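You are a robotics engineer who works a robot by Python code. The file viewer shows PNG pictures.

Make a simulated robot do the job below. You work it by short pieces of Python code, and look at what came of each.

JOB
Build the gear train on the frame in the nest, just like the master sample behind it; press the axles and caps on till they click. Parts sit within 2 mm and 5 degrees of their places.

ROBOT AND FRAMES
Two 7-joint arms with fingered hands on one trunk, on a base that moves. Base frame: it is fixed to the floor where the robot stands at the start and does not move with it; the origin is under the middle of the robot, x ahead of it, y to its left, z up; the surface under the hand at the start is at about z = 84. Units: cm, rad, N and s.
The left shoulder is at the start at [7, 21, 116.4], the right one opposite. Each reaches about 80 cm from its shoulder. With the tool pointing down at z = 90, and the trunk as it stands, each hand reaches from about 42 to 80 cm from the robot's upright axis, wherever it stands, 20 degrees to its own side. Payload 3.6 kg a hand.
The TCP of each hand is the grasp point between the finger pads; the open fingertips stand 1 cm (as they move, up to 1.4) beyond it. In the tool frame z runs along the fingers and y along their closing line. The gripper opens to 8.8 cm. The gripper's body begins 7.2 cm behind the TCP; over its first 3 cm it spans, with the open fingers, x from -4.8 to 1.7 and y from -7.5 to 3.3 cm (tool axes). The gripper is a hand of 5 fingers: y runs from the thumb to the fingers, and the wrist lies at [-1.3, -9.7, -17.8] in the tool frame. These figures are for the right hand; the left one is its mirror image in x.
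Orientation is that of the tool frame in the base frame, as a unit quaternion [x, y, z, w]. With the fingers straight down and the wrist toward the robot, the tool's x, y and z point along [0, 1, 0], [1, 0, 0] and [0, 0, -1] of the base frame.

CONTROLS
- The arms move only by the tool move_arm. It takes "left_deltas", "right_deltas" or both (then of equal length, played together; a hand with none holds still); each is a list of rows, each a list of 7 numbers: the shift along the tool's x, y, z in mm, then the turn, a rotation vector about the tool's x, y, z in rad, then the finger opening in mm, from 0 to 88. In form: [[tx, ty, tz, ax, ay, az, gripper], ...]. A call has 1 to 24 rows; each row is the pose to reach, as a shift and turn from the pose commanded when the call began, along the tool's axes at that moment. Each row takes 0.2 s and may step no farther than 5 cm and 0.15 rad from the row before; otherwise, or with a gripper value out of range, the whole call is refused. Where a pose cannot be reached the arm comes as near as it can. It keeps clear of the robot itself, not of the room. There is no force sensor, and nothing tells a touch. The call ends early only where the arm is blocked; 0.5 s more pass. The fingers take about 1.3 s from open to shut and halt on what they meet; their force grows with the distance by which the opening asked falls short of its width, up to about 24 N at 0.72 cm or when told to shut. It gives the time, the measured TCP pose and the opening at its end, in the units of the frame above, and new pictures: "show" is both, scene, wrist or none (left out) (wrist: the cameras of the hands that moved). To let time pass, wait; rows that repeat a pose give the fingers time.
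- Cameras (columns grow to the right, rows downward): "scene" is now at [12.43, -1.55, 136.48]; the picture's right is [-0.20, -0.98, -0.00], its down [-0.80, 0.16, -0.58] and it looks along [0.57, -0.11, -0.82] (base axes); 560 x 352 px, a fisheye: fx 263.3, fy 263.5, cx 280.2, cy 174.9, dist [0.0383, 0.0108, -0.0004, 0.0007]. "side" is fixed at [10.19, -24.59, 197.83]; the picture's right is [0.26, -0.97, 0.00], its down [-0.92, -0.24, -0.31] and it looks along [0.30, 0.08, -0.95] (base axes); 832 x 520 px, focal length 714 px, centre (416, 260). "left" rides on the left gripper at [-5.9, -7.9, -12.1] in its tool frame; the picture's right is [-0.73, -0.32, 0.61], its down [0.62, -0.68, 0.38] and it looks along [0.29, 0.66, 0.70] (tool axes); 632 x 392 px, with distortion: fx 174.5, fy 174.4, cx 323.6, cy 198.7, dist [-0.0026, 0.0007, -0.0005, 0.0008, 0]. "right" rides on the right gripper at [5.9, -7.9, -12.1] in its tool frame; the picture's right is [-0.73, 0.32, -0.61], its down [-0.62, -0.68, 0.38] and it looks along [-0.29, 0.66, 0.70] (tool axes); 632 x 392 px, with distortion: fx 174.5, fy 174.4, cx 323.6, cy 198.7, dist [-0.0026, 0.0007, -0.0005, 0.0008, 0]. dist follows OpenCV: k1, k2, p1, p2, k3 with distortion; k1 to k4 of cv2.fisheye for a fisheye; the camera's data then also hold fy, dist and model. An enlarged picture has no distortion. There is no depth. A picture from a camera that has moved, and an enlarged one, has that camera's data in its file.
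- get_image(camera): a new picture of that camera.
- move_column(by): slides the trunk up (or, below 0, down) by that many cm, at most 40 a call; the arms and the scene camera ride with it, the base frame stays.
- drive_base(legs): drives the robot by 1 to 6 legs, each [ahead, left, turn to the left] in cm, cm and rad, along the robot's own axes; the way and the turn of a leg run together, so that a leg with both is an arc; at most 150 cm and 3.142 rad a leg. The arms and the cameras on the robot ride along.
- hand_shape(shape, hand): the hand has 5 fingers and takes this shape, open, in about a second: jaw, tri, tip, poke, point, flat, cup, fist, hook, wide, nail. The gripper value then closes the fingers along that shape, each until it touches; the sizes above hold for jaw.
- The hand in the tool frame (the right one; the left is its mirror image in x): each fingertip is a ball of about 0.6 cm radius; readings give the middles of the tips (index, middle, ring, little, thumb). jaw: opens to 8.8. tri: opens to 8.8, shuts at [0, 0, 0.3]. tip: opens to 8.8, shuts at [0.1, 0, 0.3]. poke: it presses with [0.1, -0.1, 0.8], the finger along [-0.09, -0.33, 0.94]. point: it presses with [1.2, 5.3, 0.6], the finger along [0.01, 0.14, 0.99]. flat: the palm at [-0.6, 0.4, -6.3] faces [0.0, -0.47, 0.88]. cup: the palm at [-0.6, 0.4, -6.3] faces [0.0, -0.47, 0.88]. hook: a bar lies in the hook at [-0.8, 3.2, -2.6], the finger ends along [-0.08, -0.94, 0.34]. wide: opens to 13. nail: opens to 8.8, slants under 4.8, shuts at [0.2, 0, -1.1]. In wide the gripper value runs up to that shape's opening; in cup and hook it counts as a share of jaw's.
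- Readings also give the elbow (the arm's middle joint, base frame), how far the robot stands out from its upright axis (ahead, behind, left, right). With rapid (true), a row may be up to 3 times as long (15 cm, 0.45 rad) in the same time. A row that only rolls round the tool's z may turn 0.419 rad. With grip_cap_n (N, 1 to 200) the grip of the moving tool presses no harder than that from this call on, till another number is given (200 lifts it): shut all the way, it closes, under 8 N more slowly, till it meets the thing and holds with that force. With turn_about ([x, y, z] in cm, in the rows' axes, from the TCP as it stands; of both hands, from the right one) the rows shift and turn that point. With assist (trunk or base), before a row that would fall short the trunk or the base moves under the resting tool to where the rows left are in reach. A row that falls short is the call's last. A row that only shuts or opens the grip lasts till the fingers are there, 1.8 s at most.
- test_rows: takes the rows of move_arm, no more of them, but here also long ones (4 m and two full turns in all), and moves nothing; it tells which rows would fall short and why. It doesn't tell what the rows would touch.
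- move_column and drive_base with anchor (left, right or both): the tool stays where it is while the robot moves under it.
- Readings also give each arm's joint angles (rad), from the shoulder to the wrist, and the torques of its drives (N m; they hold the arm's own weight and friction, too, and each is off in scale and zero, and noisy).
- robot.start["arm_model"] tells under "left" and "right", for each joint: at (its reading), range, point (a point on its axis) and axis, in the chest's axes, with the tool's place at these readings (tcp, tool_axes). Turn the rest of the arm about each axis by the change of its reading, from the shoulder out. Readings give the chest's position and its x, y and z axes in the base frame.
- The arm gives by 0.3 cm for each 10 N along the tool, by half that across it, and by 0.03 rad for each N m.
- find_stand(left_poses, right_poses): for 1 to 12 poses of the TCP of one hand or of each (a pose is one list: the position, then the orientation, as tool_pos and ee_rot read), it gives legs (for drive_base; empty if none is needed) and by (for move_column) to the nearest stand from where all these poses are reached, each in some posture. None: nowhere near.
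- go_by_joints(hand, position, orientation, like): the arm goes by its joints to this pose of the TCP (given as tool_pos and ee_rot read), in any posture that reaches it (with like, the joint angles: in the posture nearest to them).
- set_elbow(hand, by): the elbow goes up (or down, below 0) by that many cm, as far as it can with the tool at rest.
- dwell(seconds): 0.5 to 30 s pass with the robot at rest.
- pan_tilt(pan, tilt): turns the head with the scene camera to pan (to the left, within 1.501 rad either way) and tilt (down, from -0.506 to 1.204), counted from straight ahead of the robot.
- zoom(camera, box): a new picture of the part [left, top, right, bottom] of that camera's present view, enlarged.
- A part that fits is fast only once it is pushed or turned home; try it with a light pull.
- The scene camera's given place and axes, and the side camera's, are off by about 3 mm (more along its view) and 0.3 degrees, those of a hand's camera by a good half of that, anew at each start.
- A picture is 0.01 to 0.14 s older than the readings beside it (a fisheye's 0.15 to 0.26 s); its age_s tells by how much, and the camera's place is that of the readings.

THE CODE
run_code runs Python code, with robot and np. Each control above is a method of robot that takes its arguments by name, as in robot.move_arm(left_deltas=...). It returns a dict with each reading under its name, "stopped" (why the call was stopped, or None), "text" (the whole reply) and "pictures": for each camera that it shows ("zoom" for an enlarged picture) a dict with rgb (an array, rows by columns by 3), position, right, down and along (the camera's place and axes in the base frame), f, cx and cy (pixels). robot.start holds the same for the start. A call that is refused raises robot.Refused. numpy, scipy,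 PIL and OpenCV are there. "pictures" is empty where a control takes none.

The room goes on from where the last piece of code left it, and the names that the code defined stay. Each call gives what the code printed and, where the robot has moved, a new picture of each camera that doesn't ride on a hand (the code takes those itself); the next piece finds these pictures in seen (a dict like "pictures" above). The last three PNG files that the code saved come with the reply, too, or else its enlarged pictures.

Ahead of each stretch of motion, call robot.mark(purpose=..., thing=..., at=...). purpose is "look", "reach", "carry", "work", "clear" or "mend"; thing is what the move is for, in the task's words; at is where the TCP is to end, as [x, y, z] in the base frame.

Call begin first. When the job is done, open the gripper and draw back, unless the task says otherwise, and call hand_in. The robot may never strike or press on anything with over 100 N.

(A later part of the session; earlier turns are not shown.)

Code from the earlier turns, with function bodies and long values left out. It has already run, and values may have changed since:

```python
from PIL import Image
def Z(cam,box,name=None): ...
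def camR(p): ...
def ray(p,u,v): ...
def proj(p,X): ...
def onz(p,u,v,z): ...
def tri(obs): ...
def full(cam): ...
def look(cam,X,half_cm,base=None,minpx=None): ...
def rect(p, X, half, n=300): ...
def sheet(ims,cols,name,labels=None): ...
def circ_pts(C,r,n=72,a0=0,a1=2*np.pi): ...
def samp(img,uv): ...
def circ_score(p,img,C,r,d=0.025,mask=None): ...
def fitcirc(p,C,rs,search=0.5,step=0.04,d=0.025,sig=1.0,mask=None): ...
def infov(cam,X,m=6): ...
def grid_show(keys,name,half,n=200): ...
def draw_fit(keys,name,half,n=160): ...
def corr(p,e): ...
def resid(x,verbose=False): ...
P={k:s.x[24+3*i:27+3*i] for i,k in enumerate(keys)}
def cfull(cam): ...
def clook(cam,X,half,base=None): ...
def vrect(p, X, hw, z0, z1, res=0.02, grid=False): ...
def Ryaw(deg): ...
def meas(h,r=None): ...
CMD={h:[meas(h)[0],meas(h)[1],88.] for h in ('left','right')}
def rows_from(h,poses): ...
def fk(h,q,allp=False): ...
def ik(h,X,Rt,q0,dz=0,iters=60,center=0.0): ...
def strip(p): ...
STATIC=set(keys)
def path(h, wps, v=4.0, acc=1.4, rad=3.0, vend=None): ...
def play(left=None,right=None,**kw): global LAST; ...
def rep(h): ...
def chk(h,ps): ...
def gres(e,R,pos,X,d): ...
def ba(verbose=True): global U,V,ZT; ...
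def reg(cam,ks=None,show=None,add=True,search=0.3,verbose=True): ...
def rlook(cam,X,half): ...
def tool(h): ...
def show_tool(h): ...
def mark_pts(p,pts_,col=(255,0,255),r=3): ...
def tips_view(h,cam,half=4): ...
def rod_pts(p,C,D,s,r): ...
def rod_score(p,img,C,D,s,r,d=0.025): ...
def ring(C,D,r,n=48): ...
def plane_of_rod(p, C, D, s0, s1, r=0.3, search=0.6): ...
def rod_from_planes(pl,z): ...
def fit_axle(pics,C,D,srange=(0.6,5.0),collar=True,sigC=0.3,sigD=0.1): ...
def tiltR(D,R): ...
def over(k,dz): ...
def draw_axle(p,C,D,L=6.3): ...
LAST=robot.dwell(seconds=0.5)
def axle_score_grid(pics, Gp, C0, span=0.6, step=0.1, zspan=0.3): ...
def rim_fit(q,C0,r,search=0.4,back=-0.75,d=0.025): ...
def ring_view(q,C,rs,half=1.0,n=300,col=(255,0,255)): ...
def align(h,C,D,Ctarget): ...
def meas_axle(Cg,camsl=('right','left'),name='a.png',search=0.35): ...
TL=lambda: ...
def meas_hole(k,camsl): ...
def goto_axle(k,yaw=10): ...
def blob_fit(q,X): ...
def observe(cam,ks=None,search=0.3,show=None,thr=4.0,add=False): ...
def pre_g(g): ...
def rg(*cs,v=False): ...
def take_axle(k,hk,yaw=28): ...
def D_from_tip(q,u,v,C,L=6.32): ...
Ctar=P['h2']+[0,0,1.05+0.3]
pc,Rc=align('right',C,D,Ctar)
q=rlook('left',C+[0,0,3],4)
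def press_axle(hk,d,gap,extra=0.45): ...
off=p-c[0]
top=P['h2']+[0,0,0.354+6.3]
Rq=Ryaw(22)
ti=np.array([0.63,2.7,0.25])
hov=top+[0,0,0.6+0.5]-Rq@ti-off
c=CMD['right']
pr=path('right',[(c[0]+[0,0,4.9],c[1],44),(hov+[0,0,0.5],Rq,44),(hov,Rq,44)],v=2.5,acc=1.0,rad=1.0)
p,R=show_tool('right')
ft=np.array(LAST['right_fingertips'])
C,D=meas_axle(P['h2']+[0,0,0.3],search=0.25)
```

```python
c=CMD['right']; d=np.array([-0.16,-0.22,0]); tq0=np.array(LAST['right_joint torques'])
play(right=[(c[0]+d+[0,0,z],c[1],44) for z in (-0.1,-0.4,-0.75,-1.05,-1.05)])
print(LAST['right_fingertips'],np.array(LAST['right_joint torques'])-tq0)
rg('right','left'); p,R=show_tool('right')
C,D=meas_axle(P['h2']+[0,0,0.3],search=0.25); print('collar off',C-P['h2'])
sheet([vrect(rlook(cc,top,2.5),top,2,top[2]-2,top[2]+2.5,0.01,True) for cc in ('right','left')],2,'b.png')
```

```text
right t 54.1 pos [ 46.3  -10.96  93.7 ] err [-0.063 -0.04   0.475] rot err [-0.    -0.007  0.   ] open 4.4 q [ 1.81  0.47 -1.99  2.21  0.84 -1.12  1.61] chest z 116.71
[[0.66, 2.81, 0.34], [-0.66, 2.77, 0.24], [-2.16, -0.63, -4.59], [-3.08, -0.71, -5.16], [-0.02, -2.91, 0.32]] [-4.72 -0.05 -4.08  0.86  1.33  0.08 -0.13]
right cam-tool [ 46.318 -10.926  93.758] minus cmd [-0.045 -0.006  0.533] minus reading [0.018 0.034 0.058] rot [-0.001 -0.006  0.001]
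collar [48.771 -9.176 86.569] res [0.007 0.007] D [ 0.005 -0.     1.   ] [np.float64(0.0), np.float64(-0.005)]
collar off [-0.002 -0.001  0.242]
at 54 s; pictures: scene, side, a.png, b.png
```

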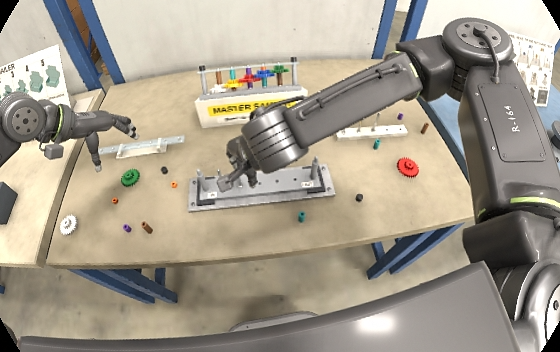

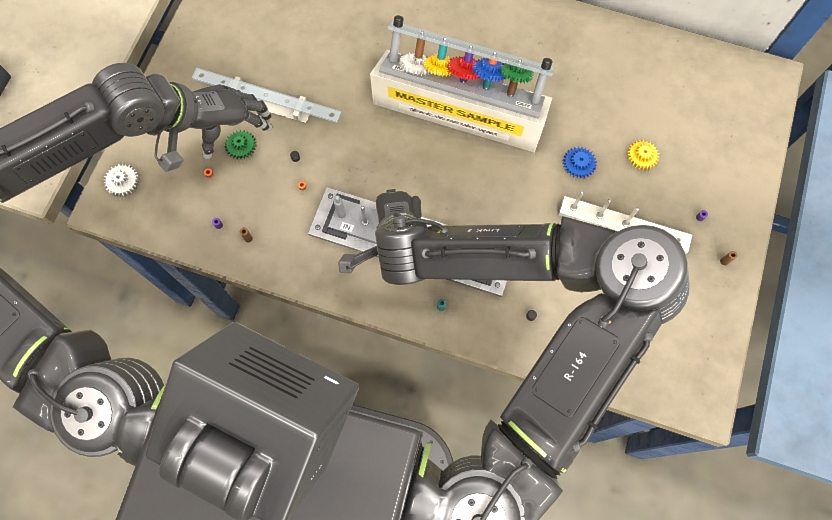

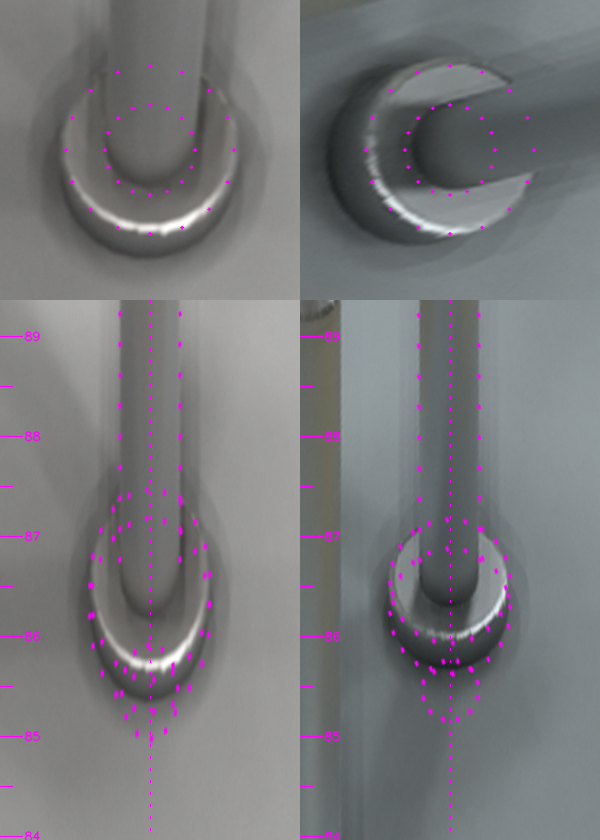

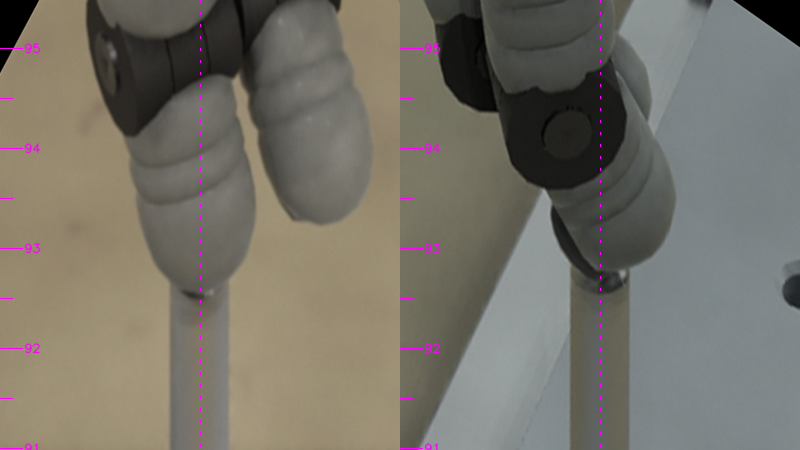

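```python
c=CMD['right']
robot.mark(purpose='reach',thing='axle',at=[60.3,-47.4,89.7])
Rg=Ryaw(10); GOFF=np.array([0.04,0.0,0]); tgt=np.array([P['a3'][0],P['a3'][1],89.6])-Rg@GOFF+[0.03,0.06,0]
pr=path('right',[(c[0]+[0,0,4.3],c[1],60),(tgt+[0,0,7],Rg,88)],v=4.2,acc=1.3,rad=2.0); print(len(pr),chk('right',pr))
play(right=pr)
LAST=robot.hand_shape(shape='tip',hand='right'); CMD['right'][2]=88.
pr=path('right',[(tgt+[0,0,3],Rg,30),(tgt,Rg,20)],v=1.6,acc=0.8)
play(right=pr)
print(LAST['right_fingertips'])
rg('right',v=True); p,R=show_tool('right'); print('axle in tool',R.T@(P['a3']+[0,0,3.6]-p))
Image.fromarray(tips_view('right','right',3.5)).save('a.png')
```

```text
14 True
right t 58.1 pos [ 60.3  -47.46  96.75] err [-0.081 -0.037  0.15 ] rot err [-0.006 -0.001 -0.   ] open 8.31 q [ 1.99  1.18 -2.16  1.65  1.5  -0.74  0.34] chest z 116.24
right t 60.9 pos [ 60.25 -47.41  89.51] err [-0.131  0.013 -0.09 ] rot err [-0.006 -0.001 -0.   ] open 1.91 q [ 1.78  1.15 -2.13  1.6   1.38 -0.58  0.41] chest z 116.26
[[0.1, 1.56, 0.43], [-0.76, -0.48, -4.12], [-2.16, -0.63, -4.59], [-3.08, -0.61, -5.21], [0.0, -1.71, 0.27]]
right reg ['a1', 'a2', 'a3', 'blue', 'brB', 'puB', 'teB'] G world [ 0.04  -0.015 -0.045] [-0.033 -0.011 -0.06 ] max 0.067
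right cam-tool [ 60.313 -47.505  89.541] minus cmd [-0.068 -0.082 -0.059] minus reading [ 0.063 -0.095  0.031] rot [-0.004  0.004  0.   ]
axle in tool [0.055 0.042 0.108]
at 61 s; pictures: scene, side, a.png
```

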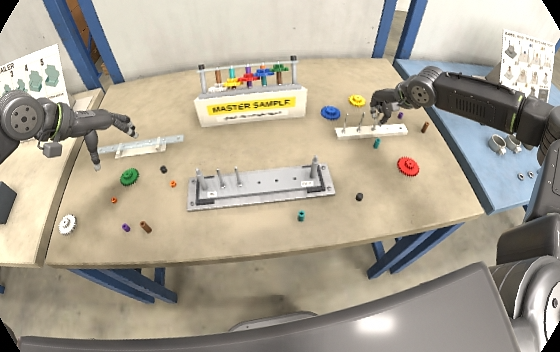

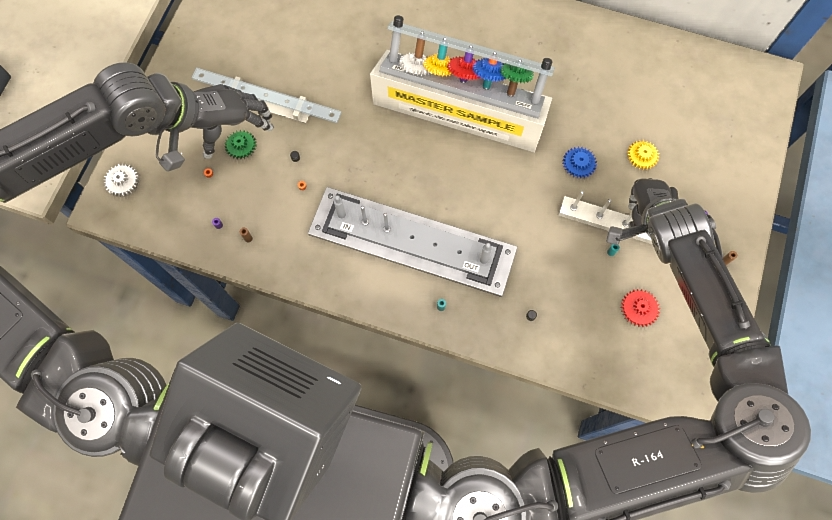

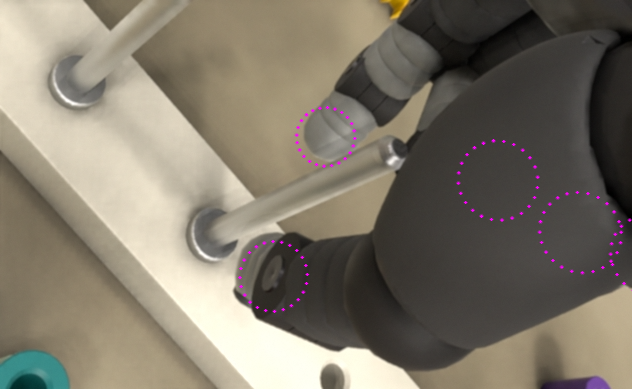

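```python
c=CMD['right']; STATIC.discard('a3')
play(right=[(c[0],c[1],9),(c[0],c[1],3)],grip_cap_n=5)
print(LAST['right_fingertips'])
rg('right','scene'); p,R=show_tool('right')
C=P['a3']-[0,0,0.04]; D=np.array([0,0,1.])
sheet([draw_axle(rlook(cc,C+D*3,4),C,D) for cc in ('right','scene')],2,'a.png')
```

```text
right t 62.4 pos [ 60.25 -47.4   89.52] err [-0.131  0.023 -0.08 ] rot err [-0.006 -0.001 -0.   ] open 0.67 q [ 1.78  1.16 -2.13  1.6   1.38 -0.58  0.41] chest z 116.26
[[0.1, 0.55, 0.24], [-0.74, -0.36, -4.18], [-2.0, -0.63, -4.82], [-3.14, -0.6, -5.45], [-0.05, -0.88, 0.09]]
right cam-tool [ 60.318 -47.497  89.555] minus cmd [-0.063 -0.075 -0.045] minus reading [ 0.068 -0.097  0.035] rot [-0.004  0.003  0.   ]
at 62 s; pictures: scene, side, a.png
```

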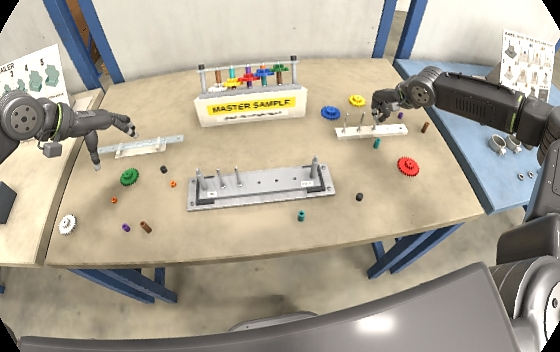

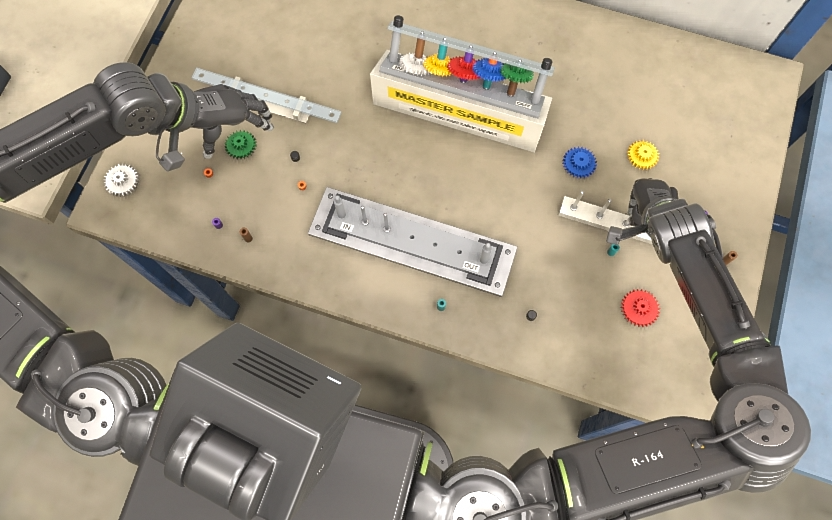

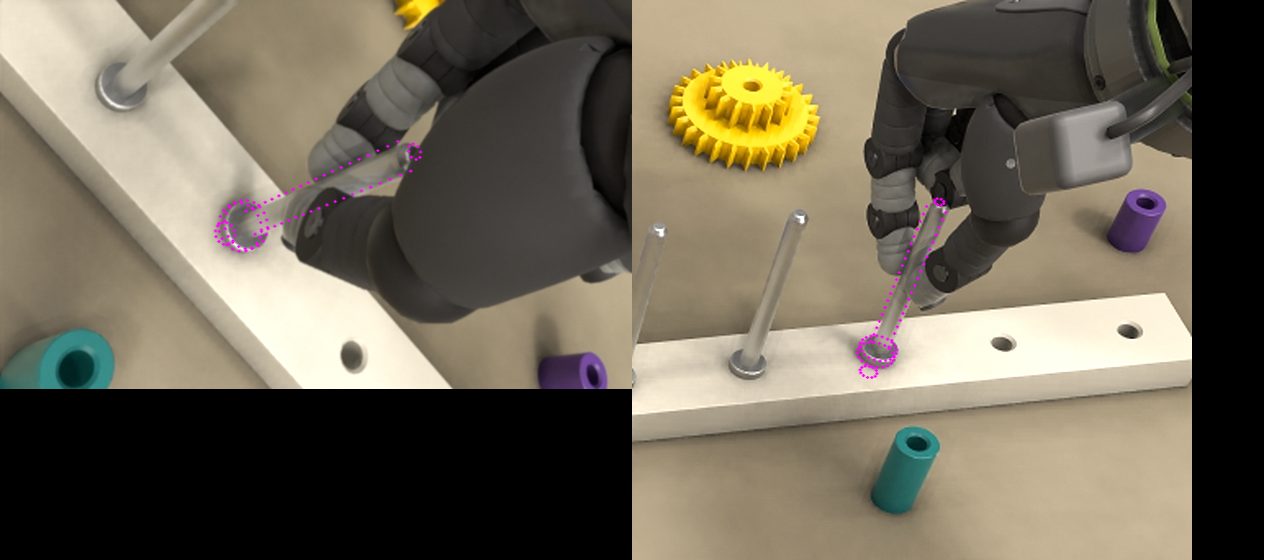

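```python
c=CMD['right']
robot.mark(purpose='carry',thing='axle',at=[48.5,-13.6,92.0])
pr=path('right',[(c[0]+[0,0,3],c[1],3)],v=1.5,acc=0.7)
play(right=pr)
print(LAST['right_fingertips'])
rg('right','scene'); p,R=show_tool('right')
C=p+R@[0.04,-0.05,3.77]; D=np.array([0,0,1.])
sheet([draw_axle(rlook(cc,C+D*3,4),C,D) for cc in ('right','scene')],2,'a.png')
```

```text
right t 63.8 pos [ 60.26 -47.41  92.55] err [-0.121  0.013 -0.05 ] rot err [-0.006 -0.001 -0.   ] open 0.6 q [ 1.83  1.18 -2.09  1.63  1.42 -0.67  0.38] chest z 116.26
[[0.13, 0.73, 0.38], [-0.7, -0.28, -4.57], [-2.01, -0.5, -5.03], [-3.13, -0.6, -5.53], [0.06, -0.9, 0.2]]
right cam-tool [ 60.3   -47.422  92.585] minus cmd [-0.081  0.001 -0.015] minus reading [ 0.04  -0.012  0.035] rot [-0.005  0.002  0.   ]
at 64 s; pictures: scene, side, a.png
```

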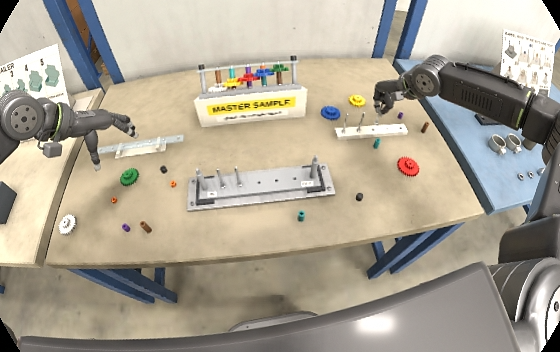

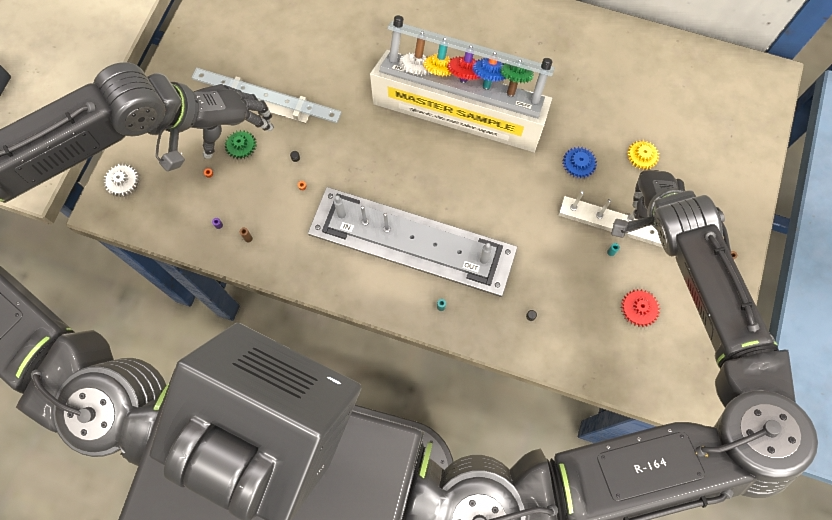

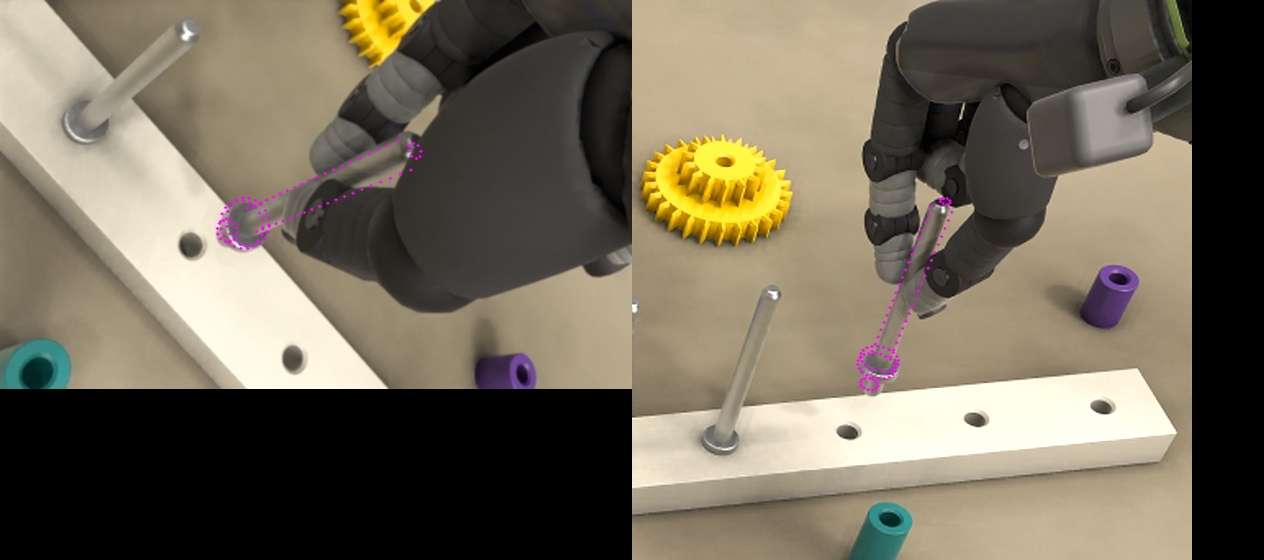

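```python
def carry_axle(hk,zc,yaw=26,lift=0):
    c=CMD['right']; Rp=Ryaw(yaw)
    hov=P[hk]+[0,0,1.05+0.55]-Rp@np.array([0.04,-0.08,zc])+[-0.03,0.05,-0.03]
    w=[(c[0]+[0,0,lift],c[1],3)] if lift else []
    w+=[(np.array([c[0][0]-4,c[0][1]+1.5,98.8]),Ryaw(13),3),(hov+[0,0,7],Rp,3),(hov,Rp,3)]
    pr=path('right',w,v=4.0,acc=1.0,rad=3.5); print(len(pr))
    if not chk('right',pr): return
    robot.mark(purpose='carry',thing='axle',at=hov.tolist())
    play(right=pr+pr[-1:])
    print(LAST['right_fingertips'])
    rg('right','left',v=True); p,R=show_tool('right')
    C,D=meas_axle(p+R@[0.04,-0.08,zc],search=0.5); print('collar off',C-P[hk],'pin end off',C-1.05*D-P[hk],'in tool',R.T@(C-p))
    q=rlook('left',C+[0,0,3],4); Image.fromarray(draw_axle(q,C,np.array([0,0,1.]))).save('b.png')
    return C,D
C,D=carry_axle('h3',3.78)
```

```text
16
right t 68.6 pos [ 48.6  -13.56  91.67] err [ 0.043 -0.042 -0.007] rot err [ 0.003  0.001 -0.003] open 0.17 q [ 1.74  0.59 -2.    2.16  0.82 -1.01  1.42] chest z 116.39
[[0.13, 0.7, 0.39], [-0.71, -0.29, -4.17], [-2.12, -0.55, -4.84], [-3.05, -0.71, -5.37], [-0.06, -0.87, 0.35]]
right reg ['a1', 'a2', 'capA', 'green', 'orB'] G world [ 0.064  0.011 -0.087] [-0.033  0.016  0.016] max 0.011
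left reg ['b1', 'b2', 'brA', 'capA', 'orA', 'orB', 'puA', 'teA'] G world [-0.01  -0.096  0.061] [-0.024 -0.032  0.076] max 0.023
right cam-tool [ 48.588 -13.57   91.742] minus cmd [ 0.031 -0.052  0.065] minus reading [-0.012 -0.01   0.072] rot [ 0.001  0.002 -0.001]
collar [ 48.314 -13.805  87.879] res [0.019 0.019] D [0.057 0.037 0.998] [np.float64(-0.045), np.float64(-0.065)]
collar off [-0.183 -0.238  1.553] pin end off [-0.243 -0.278  0.505] in tool [-0.099 -0.344  3.863]
at 69 s; pictures: scene, side, a.png, b.png
```

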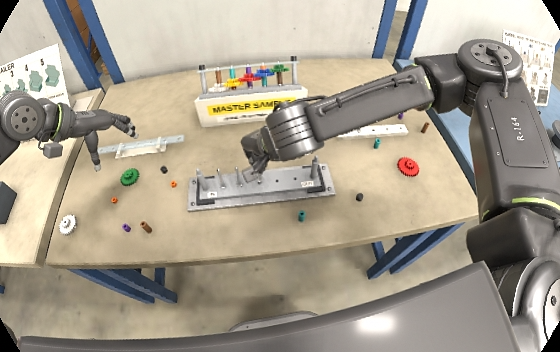

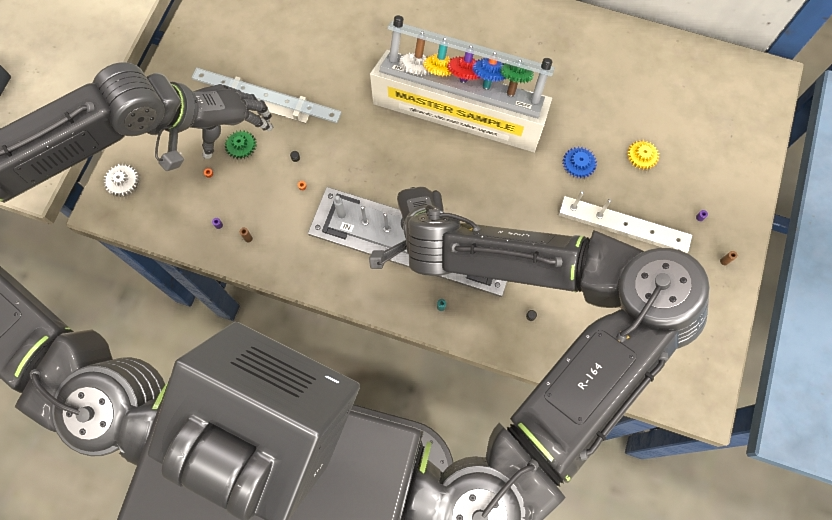

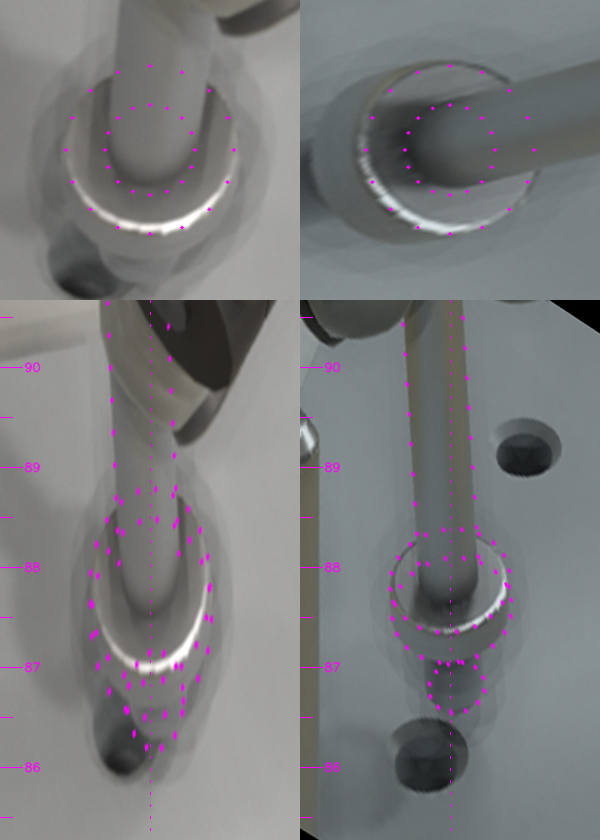

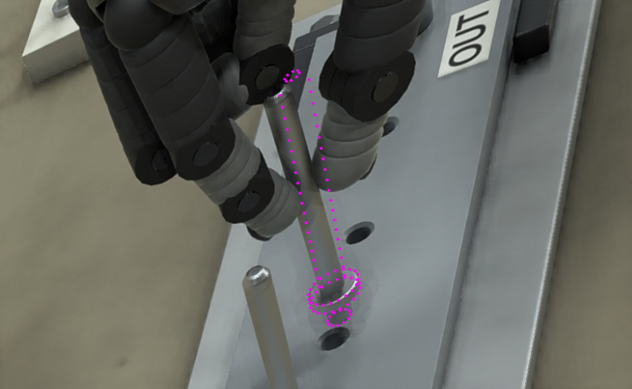

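```python
q=rlook('left',C+[0,0,3],4); print(D_from_tip(q,277,95,C),D)
def fine_axle(hk,C,D,gap=0.25):
    Ctar=P[hk]+[0,0,1.05+gap]
    pc,Rc=align('right',C,D,Ctar)
    pr=path('right',[(pc,Rc,3)],v=1.0,acc=0.8); print(len(pr))
    play(right=pr+pr[-1:])
    rg('right','left'); p,R=show_tool('right')
    C,D=meas_axle(Ctar,search=0.3); print('collar off',C-P[hk],'in tool',R.T@(C-p))
    q=rlook('left',C+[0,0,3],4); Image.fromarray(draw_axle(q,C,np.array([0,0,1.]))).save('b.png')
    return C,D
D=np.array([0.055,0.055,1]); D/=np.linalg.norm(D)
C,D=fine_axle('h3',C,D)
```

```text
[0.042 0.071 0.997] [0.057 0.037 0.998]
4
right t 70.3 pos [ 48.51 -13.57  91.42] err [-0.017 -0.078 -0.02 ] rot err [-0.002  0.    -0.001] open 0.38 q [ 1.7   0.62 -1.99  2.2   0.68 -1.    1.48] chest z 116.39
right cam-tool [ 48.552 -13.558  91.447] minus cmd [ 0.025 -0.066  0.007] minus reading [0.042 0.012 0.027] rot [-0.003  0.002 -0.001]
collar [ 48.556 -13.584  87.69 ] res [0.028 0.028] D [-0.014 -0.033  0.999] [np.float64(0.035), np.float64(0.02)]
collar off [ 0.059 -0.017  1.363] in tool [-0.112 -0.272  3.746]
at 70 s; pictures: scene, side, a.png, b.png
```

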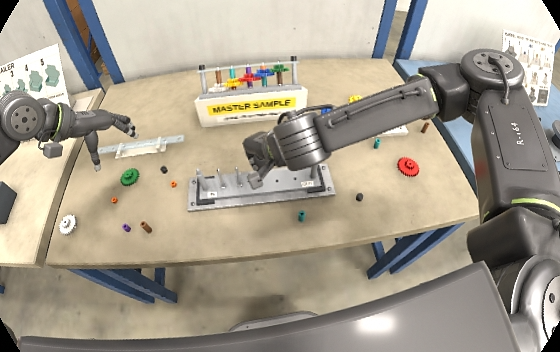

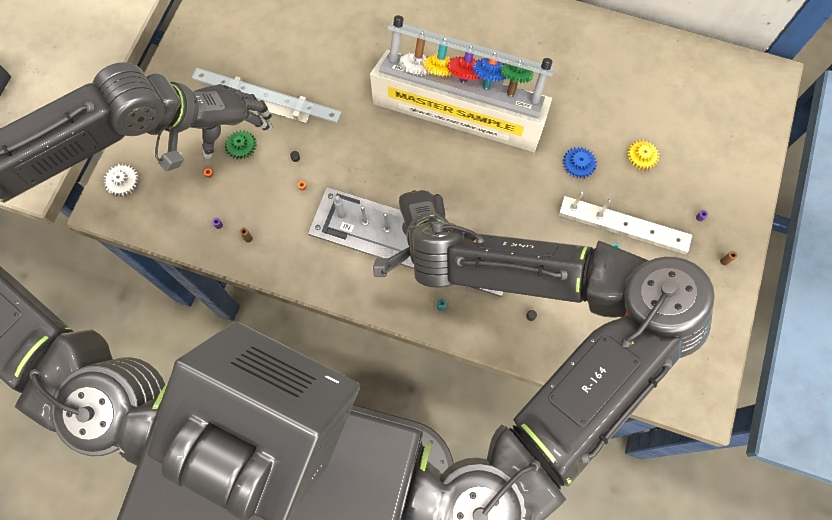

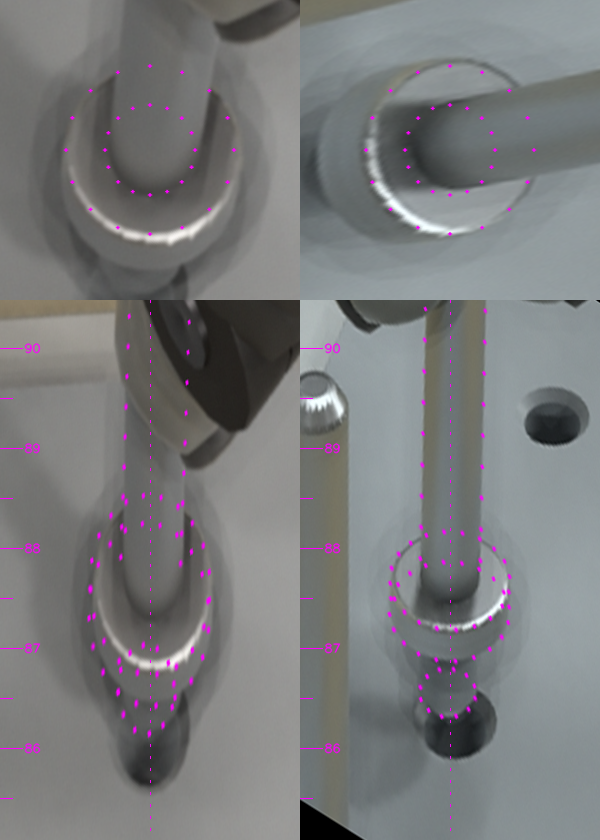

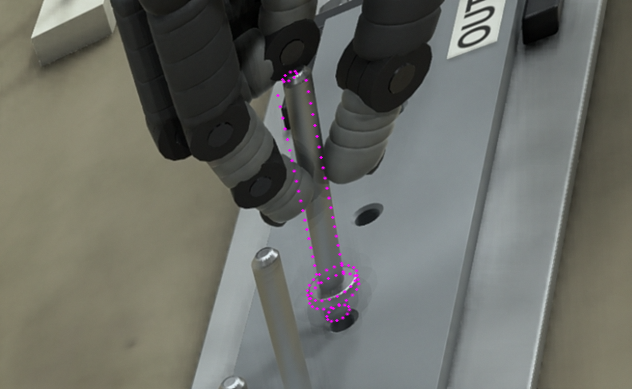

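```python
def press_axle(hk,d,gap,extra=0.45):
    c=CMD['right']; d=np.array([d[0],d[1],0]); tot=gap+extra
    robot.mark(purpose='work',thing='axle',at=(c[0]+d+[0,0,-tot]).tolist())
    zs=np.r_[-0.05,-np.linspace(0,tot,6)[1:],-tot]
    tq0=np.array(LAST['right_joint torques'])
    play(right=[(c[0]+d+[0,0,z],c[1],c[2]) for z in zs])
    print(LAST['right_fingertips'],np.array(LAST['right_joint torques'])-tq0)
    STATIC.discard(hk)
    rg('right','left'); p,R=show_tool('right')
    C,D=meas_axle(P[hk]+[0,0,0.3],search=0.25); print('collar off',C-P[hk],'in tool',R.T@(C-p))
    q=rlook('left',C+[0,0,3],4); Image.fromarray(draw_axle(q,P[hk]+[0,0,0.24],np.array([0,0,1.]))).save('b.png')
    return C,D
C,D=press_axle('h3',[-0.07,0.0],1.12,0.5)
```

```text
right t 72.1 pos [ 48.45 -13.64  90.07] err [-0.007 -0.148  0.25 ] rot err [-0.    -0.001  0.002] open 0.0 q [ 1.66  0.62 -2.    2.19  0.63 -1.    1.5 ] chest z 116.39
[[0.1, 0.68, 0.33], [-0.73, -0.25, -4.1], [-2.1, -0.57, -4.73], [-2.98, -0.71, -5.3], [0.09, -0.71, 0.3]] [-1.85 -0.32 -1.25  0.34  0.28  0.05 -0.03]
right cam-tool [ 48.471 -13.632  89.979] minus cmd [ 0.014 -0.14   0.159] minus reading [ 0.021  0.008 -0.091] rot [-0.002  0.001  0.001]
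collar [ 48.506 -13.594  86.545] res [0.02 0.02] D [-0.021  0.002  1.   ] [np.float64(0.0), np.float64(0.02)]
collar off [ 0.009 -0.027  0.218] in tool [-0.063 -0.197  3.428]
at 72 s; pictures: scene, side, a.png, b.png
```

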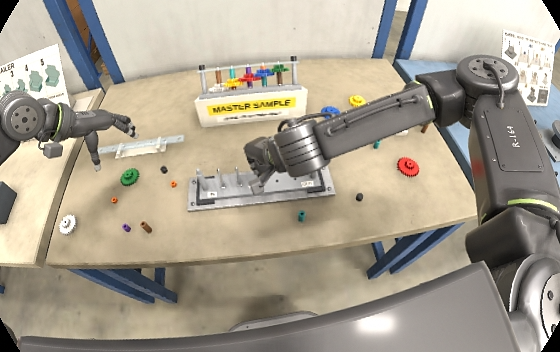

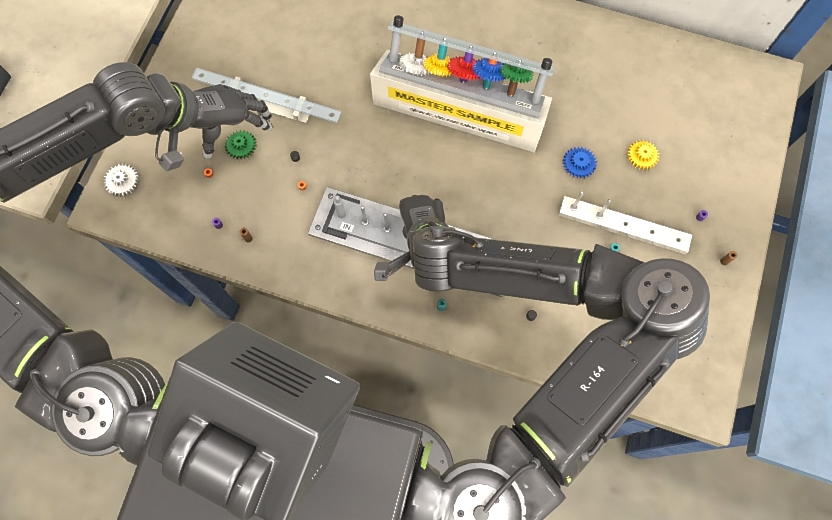

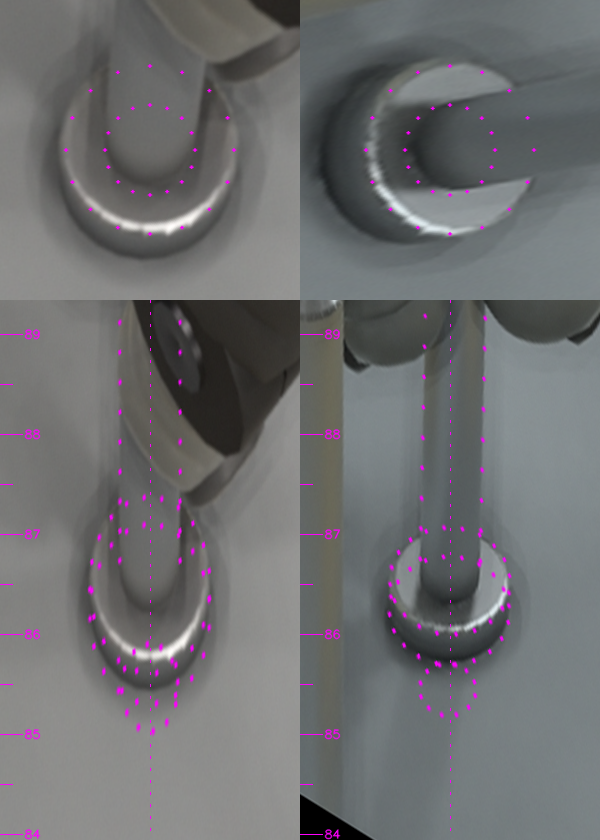

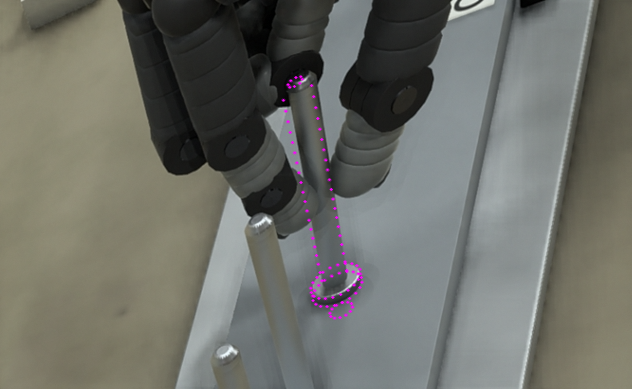

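```python
def next_axle(k,yaw=10):
    c=CMD['right']; Rg=Ryaw(yaw); tgt=np.array([P[k][0],P[k][1],89.75])-Rg@GOFF+[0.06,0.07,0]
    robot.mark(purpose='clear',thing='axle',at=[c[0][0],c[0][1],97.0])
    play(right=[(c[0]+[0,0,0.15],c[1],22)])
    c=CMD['right']; up=c[0].copy(); up[2]=97.5
    pr=path('right',[(up,c[1],26),(tgt+[0,0,7],Rg,26),(tgt,Rg,18)],v=4.2,acc=1.2,rad=3.0)
    if not chk('right',pr): return
    robot.mark(purpose='reach',thing='axle',at=tgt.tolist())
    play(right=pr+pr[-1:])
    rg('right',v=True); p,R=show_tool('right')
    print('axle in tool',R.T@(P[k]+[0,0,3.6]-p))
    Image.fromarray(tips_view('right','right',3.5)).save('a.png')
def check_frame(name='b.png',ks=('h1','h2','h3','h4','h5')):
    rg('scene','left'); ims=[]
    for cc in ('scene','left'):
        for k in ks:
            q=rlook(cc,P[k]+[0,0,3.3],4.5); q['rgb']=draw_axle(q,P[k]+[0,0,0.24],np.array([0,0,1.])) if k not in STATIC else q['rgb']
            ims.append(vrect(q,P[k],1.1,85.2,93.8,0.014,True))
    sheet(ims,10,name)
next_axle('a2'); check_frame()
```

```text
right t 72.8 pos [ 48.43 -13.69  90.1 ] err [-0.027 -0.198  0.13 ] rot err [-0.001  0.002 -0.001] open 0.35 q [ 1.66  0.62 -2.    2.19  0.63 -1.    1.49] chest z 116.39
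right t 77.4 pos [ 60.71 -42.83  89.91] err [-0.01   0.081  0.16 ] rot err [-0.003 -0.    -0.   ] open 1.84 q [ 1.82  1.08 -2.17  1.68  1.25 -0.6   0.64] chest z 116.19
right reg ['a1', 'a2', 'blue', 'puB', 'teB'] G world [ 0.06  -0.086  0.038] [-0.008  0.006 -0.106] max 0.068
right cam-tool [ 60.677 -42.936  89.779] minus cmd [-0.043 -0.025  0.029] minus reading [-0.033 -0.106 -0.131] rot [-0.003  0.001 -0.001]
axle in tool [ 0.    -0.025  0.346]
at 77 s; pictures: scene, side, a.png, b.png
```

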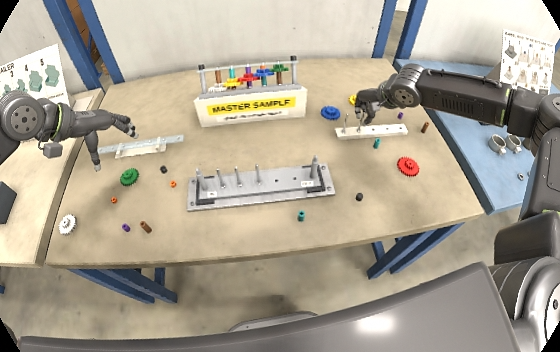

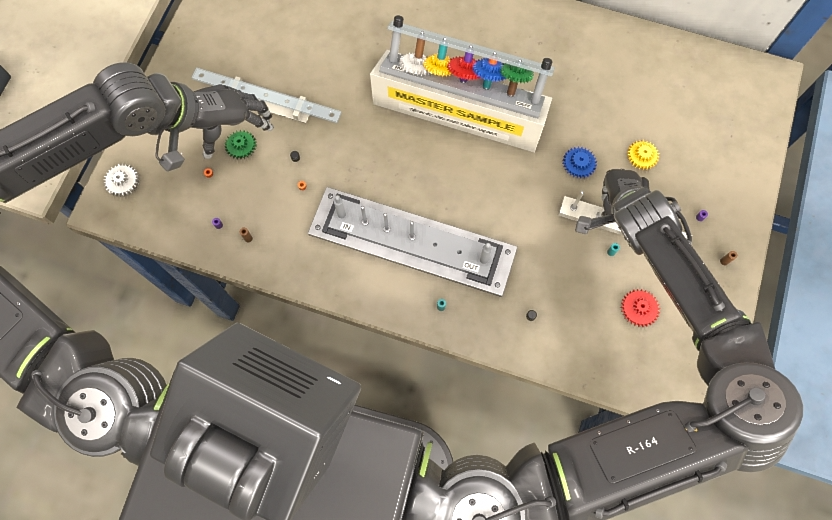

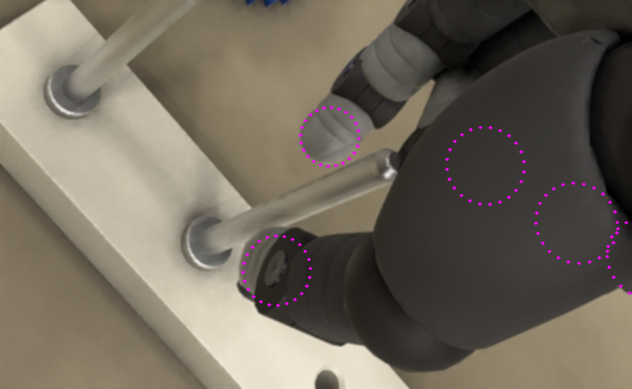

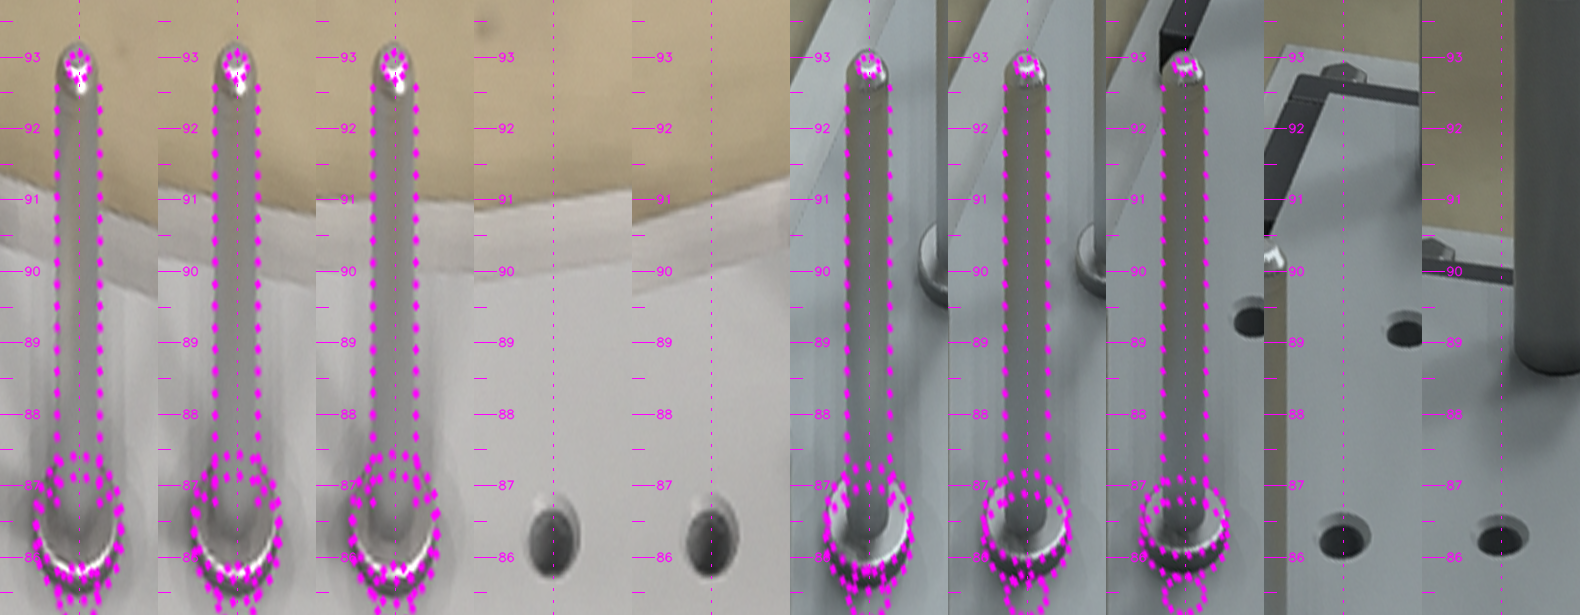

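```python
def grab_axle(k):
    c=CMD['right']; STATIC.discard(k); p,R=tool('right'); zc=p[2]-P[k][2]+0.05
    play(right=[(c[0],c[1],9),(c[0],c[1],3)],grip_cap_n=5)
    ft=np.array(LAST['right_fingertips']); print(ft[[0,4]])
    assert 1.2<ft[0,1]-ft[4,1]<2.0
    return zc
zc=grab_axle('a2')
C,D=carry_axle('h4',zc,lift=3.0)
```

```text
right t 79.2 pos [ 60.7  -42.85  89.88] err [-0.02   0.061  0.13 ] rot err [-0.003  0.003 -0.   ] open 0.76 q [ 1.82  1.08 -2.17  1.68  1.25 -0.6   0.64] chest z 116.2
[[ 0.08  0.65  0.29]
 [ 0.   -0.9   0.29]]
15
right t 82.7 pos [ 48.35 -17.4   91.94] err [0.046 0.112 0.047] rot err [-0.003 -0.001 -0.003] open 0.54 q [ 1.77  0.72 -2.04  2.22  0.81 -0.97  1.35] chest z 116.62
[[0.03, 0.82, 0.31], [-0.75, -0.22, -3.95], [-2.03, -0.56, -4.61], [-3.03, -0.68, -5.16], [0.0, -0.9, 0.29]]
right reg ['a1', 'orB', 'teA'] G world [-0.036  0.063 -0.173] [-0.107  0.042 -0.024] max 0.015
left reg ['b1', 'b2', 'brA', 'capA', 'orA', 'orB', 'puA', 'teA'] G world [-0.054 -0.028 -0.04 ] [-0.051  0.064  0.06 ] max 0.034
right cam-tool [ 48.3   -17.49   91.941] minus cmd [-0.004  0.022  0.049] minus reading [-0.05  -0.09   0.001] rot [-0.003  0.001 -0.001]
collar [ 48.203 -17.488  87.536] res [0.334 0.334] D [-0.187  0.072  0.98 ] [np.float64(-0.055), np.float64(0.19)]
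collar off [-0.041  0.073  1.21 ] pin end off [ 0.155 -0.002  0.181] in tool [ 0.053 -0.077  4.405]
at 83 s; pictures: scene, side, a.png, b.png
```

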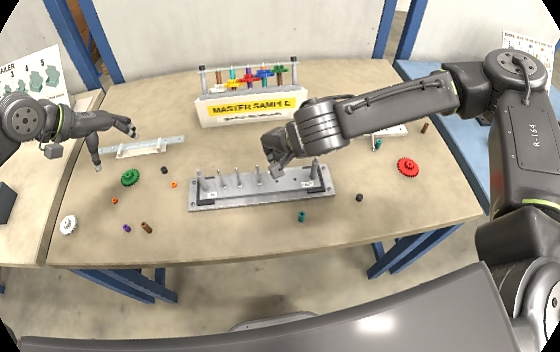

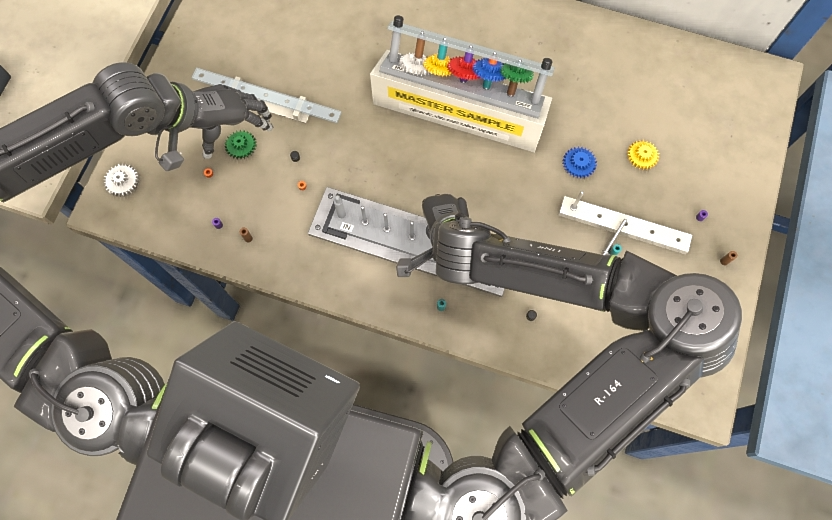

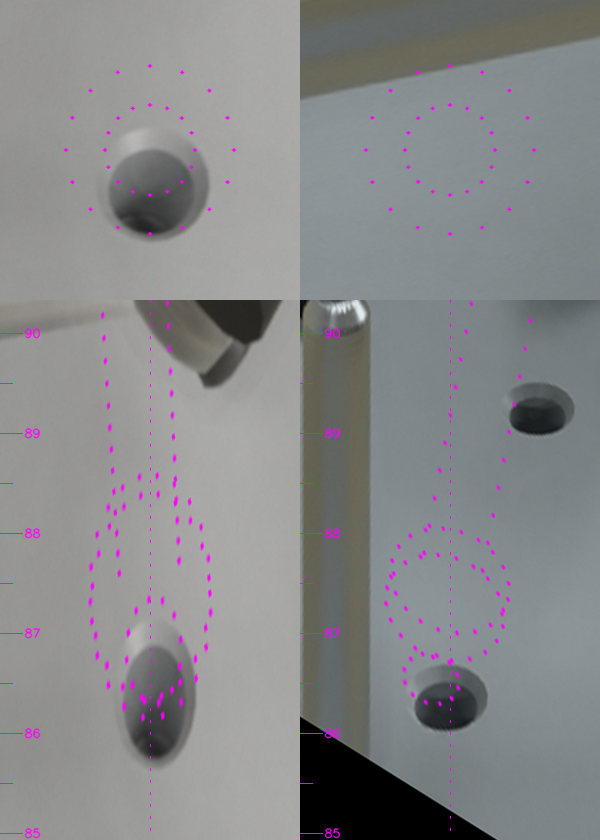

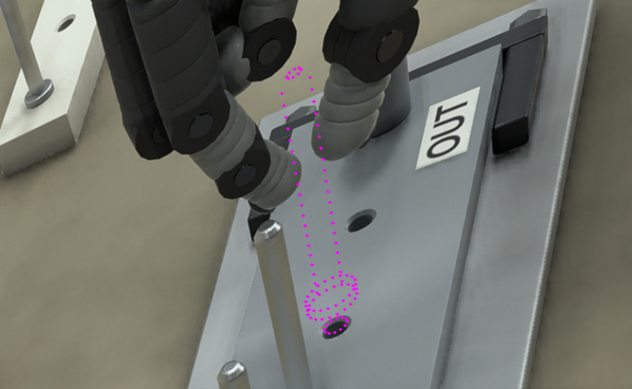

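```python
rg('scene')
X=np.array([58,-45,85.3])
pa=rlook('side',X,6); pb=rlook('scene',X,7)
Image.fromarray(pa['rgb']).save('a.png'); Image.fromarray(pb['rgb']).save('b.png')
try:
    pc=rlook('right',X,7); Image.fromarray(pc['rgb']).save('c.png')
except Exception as e: print(e)
```

```text
at 83 s; pictures: a.png, b.png, c.png
```

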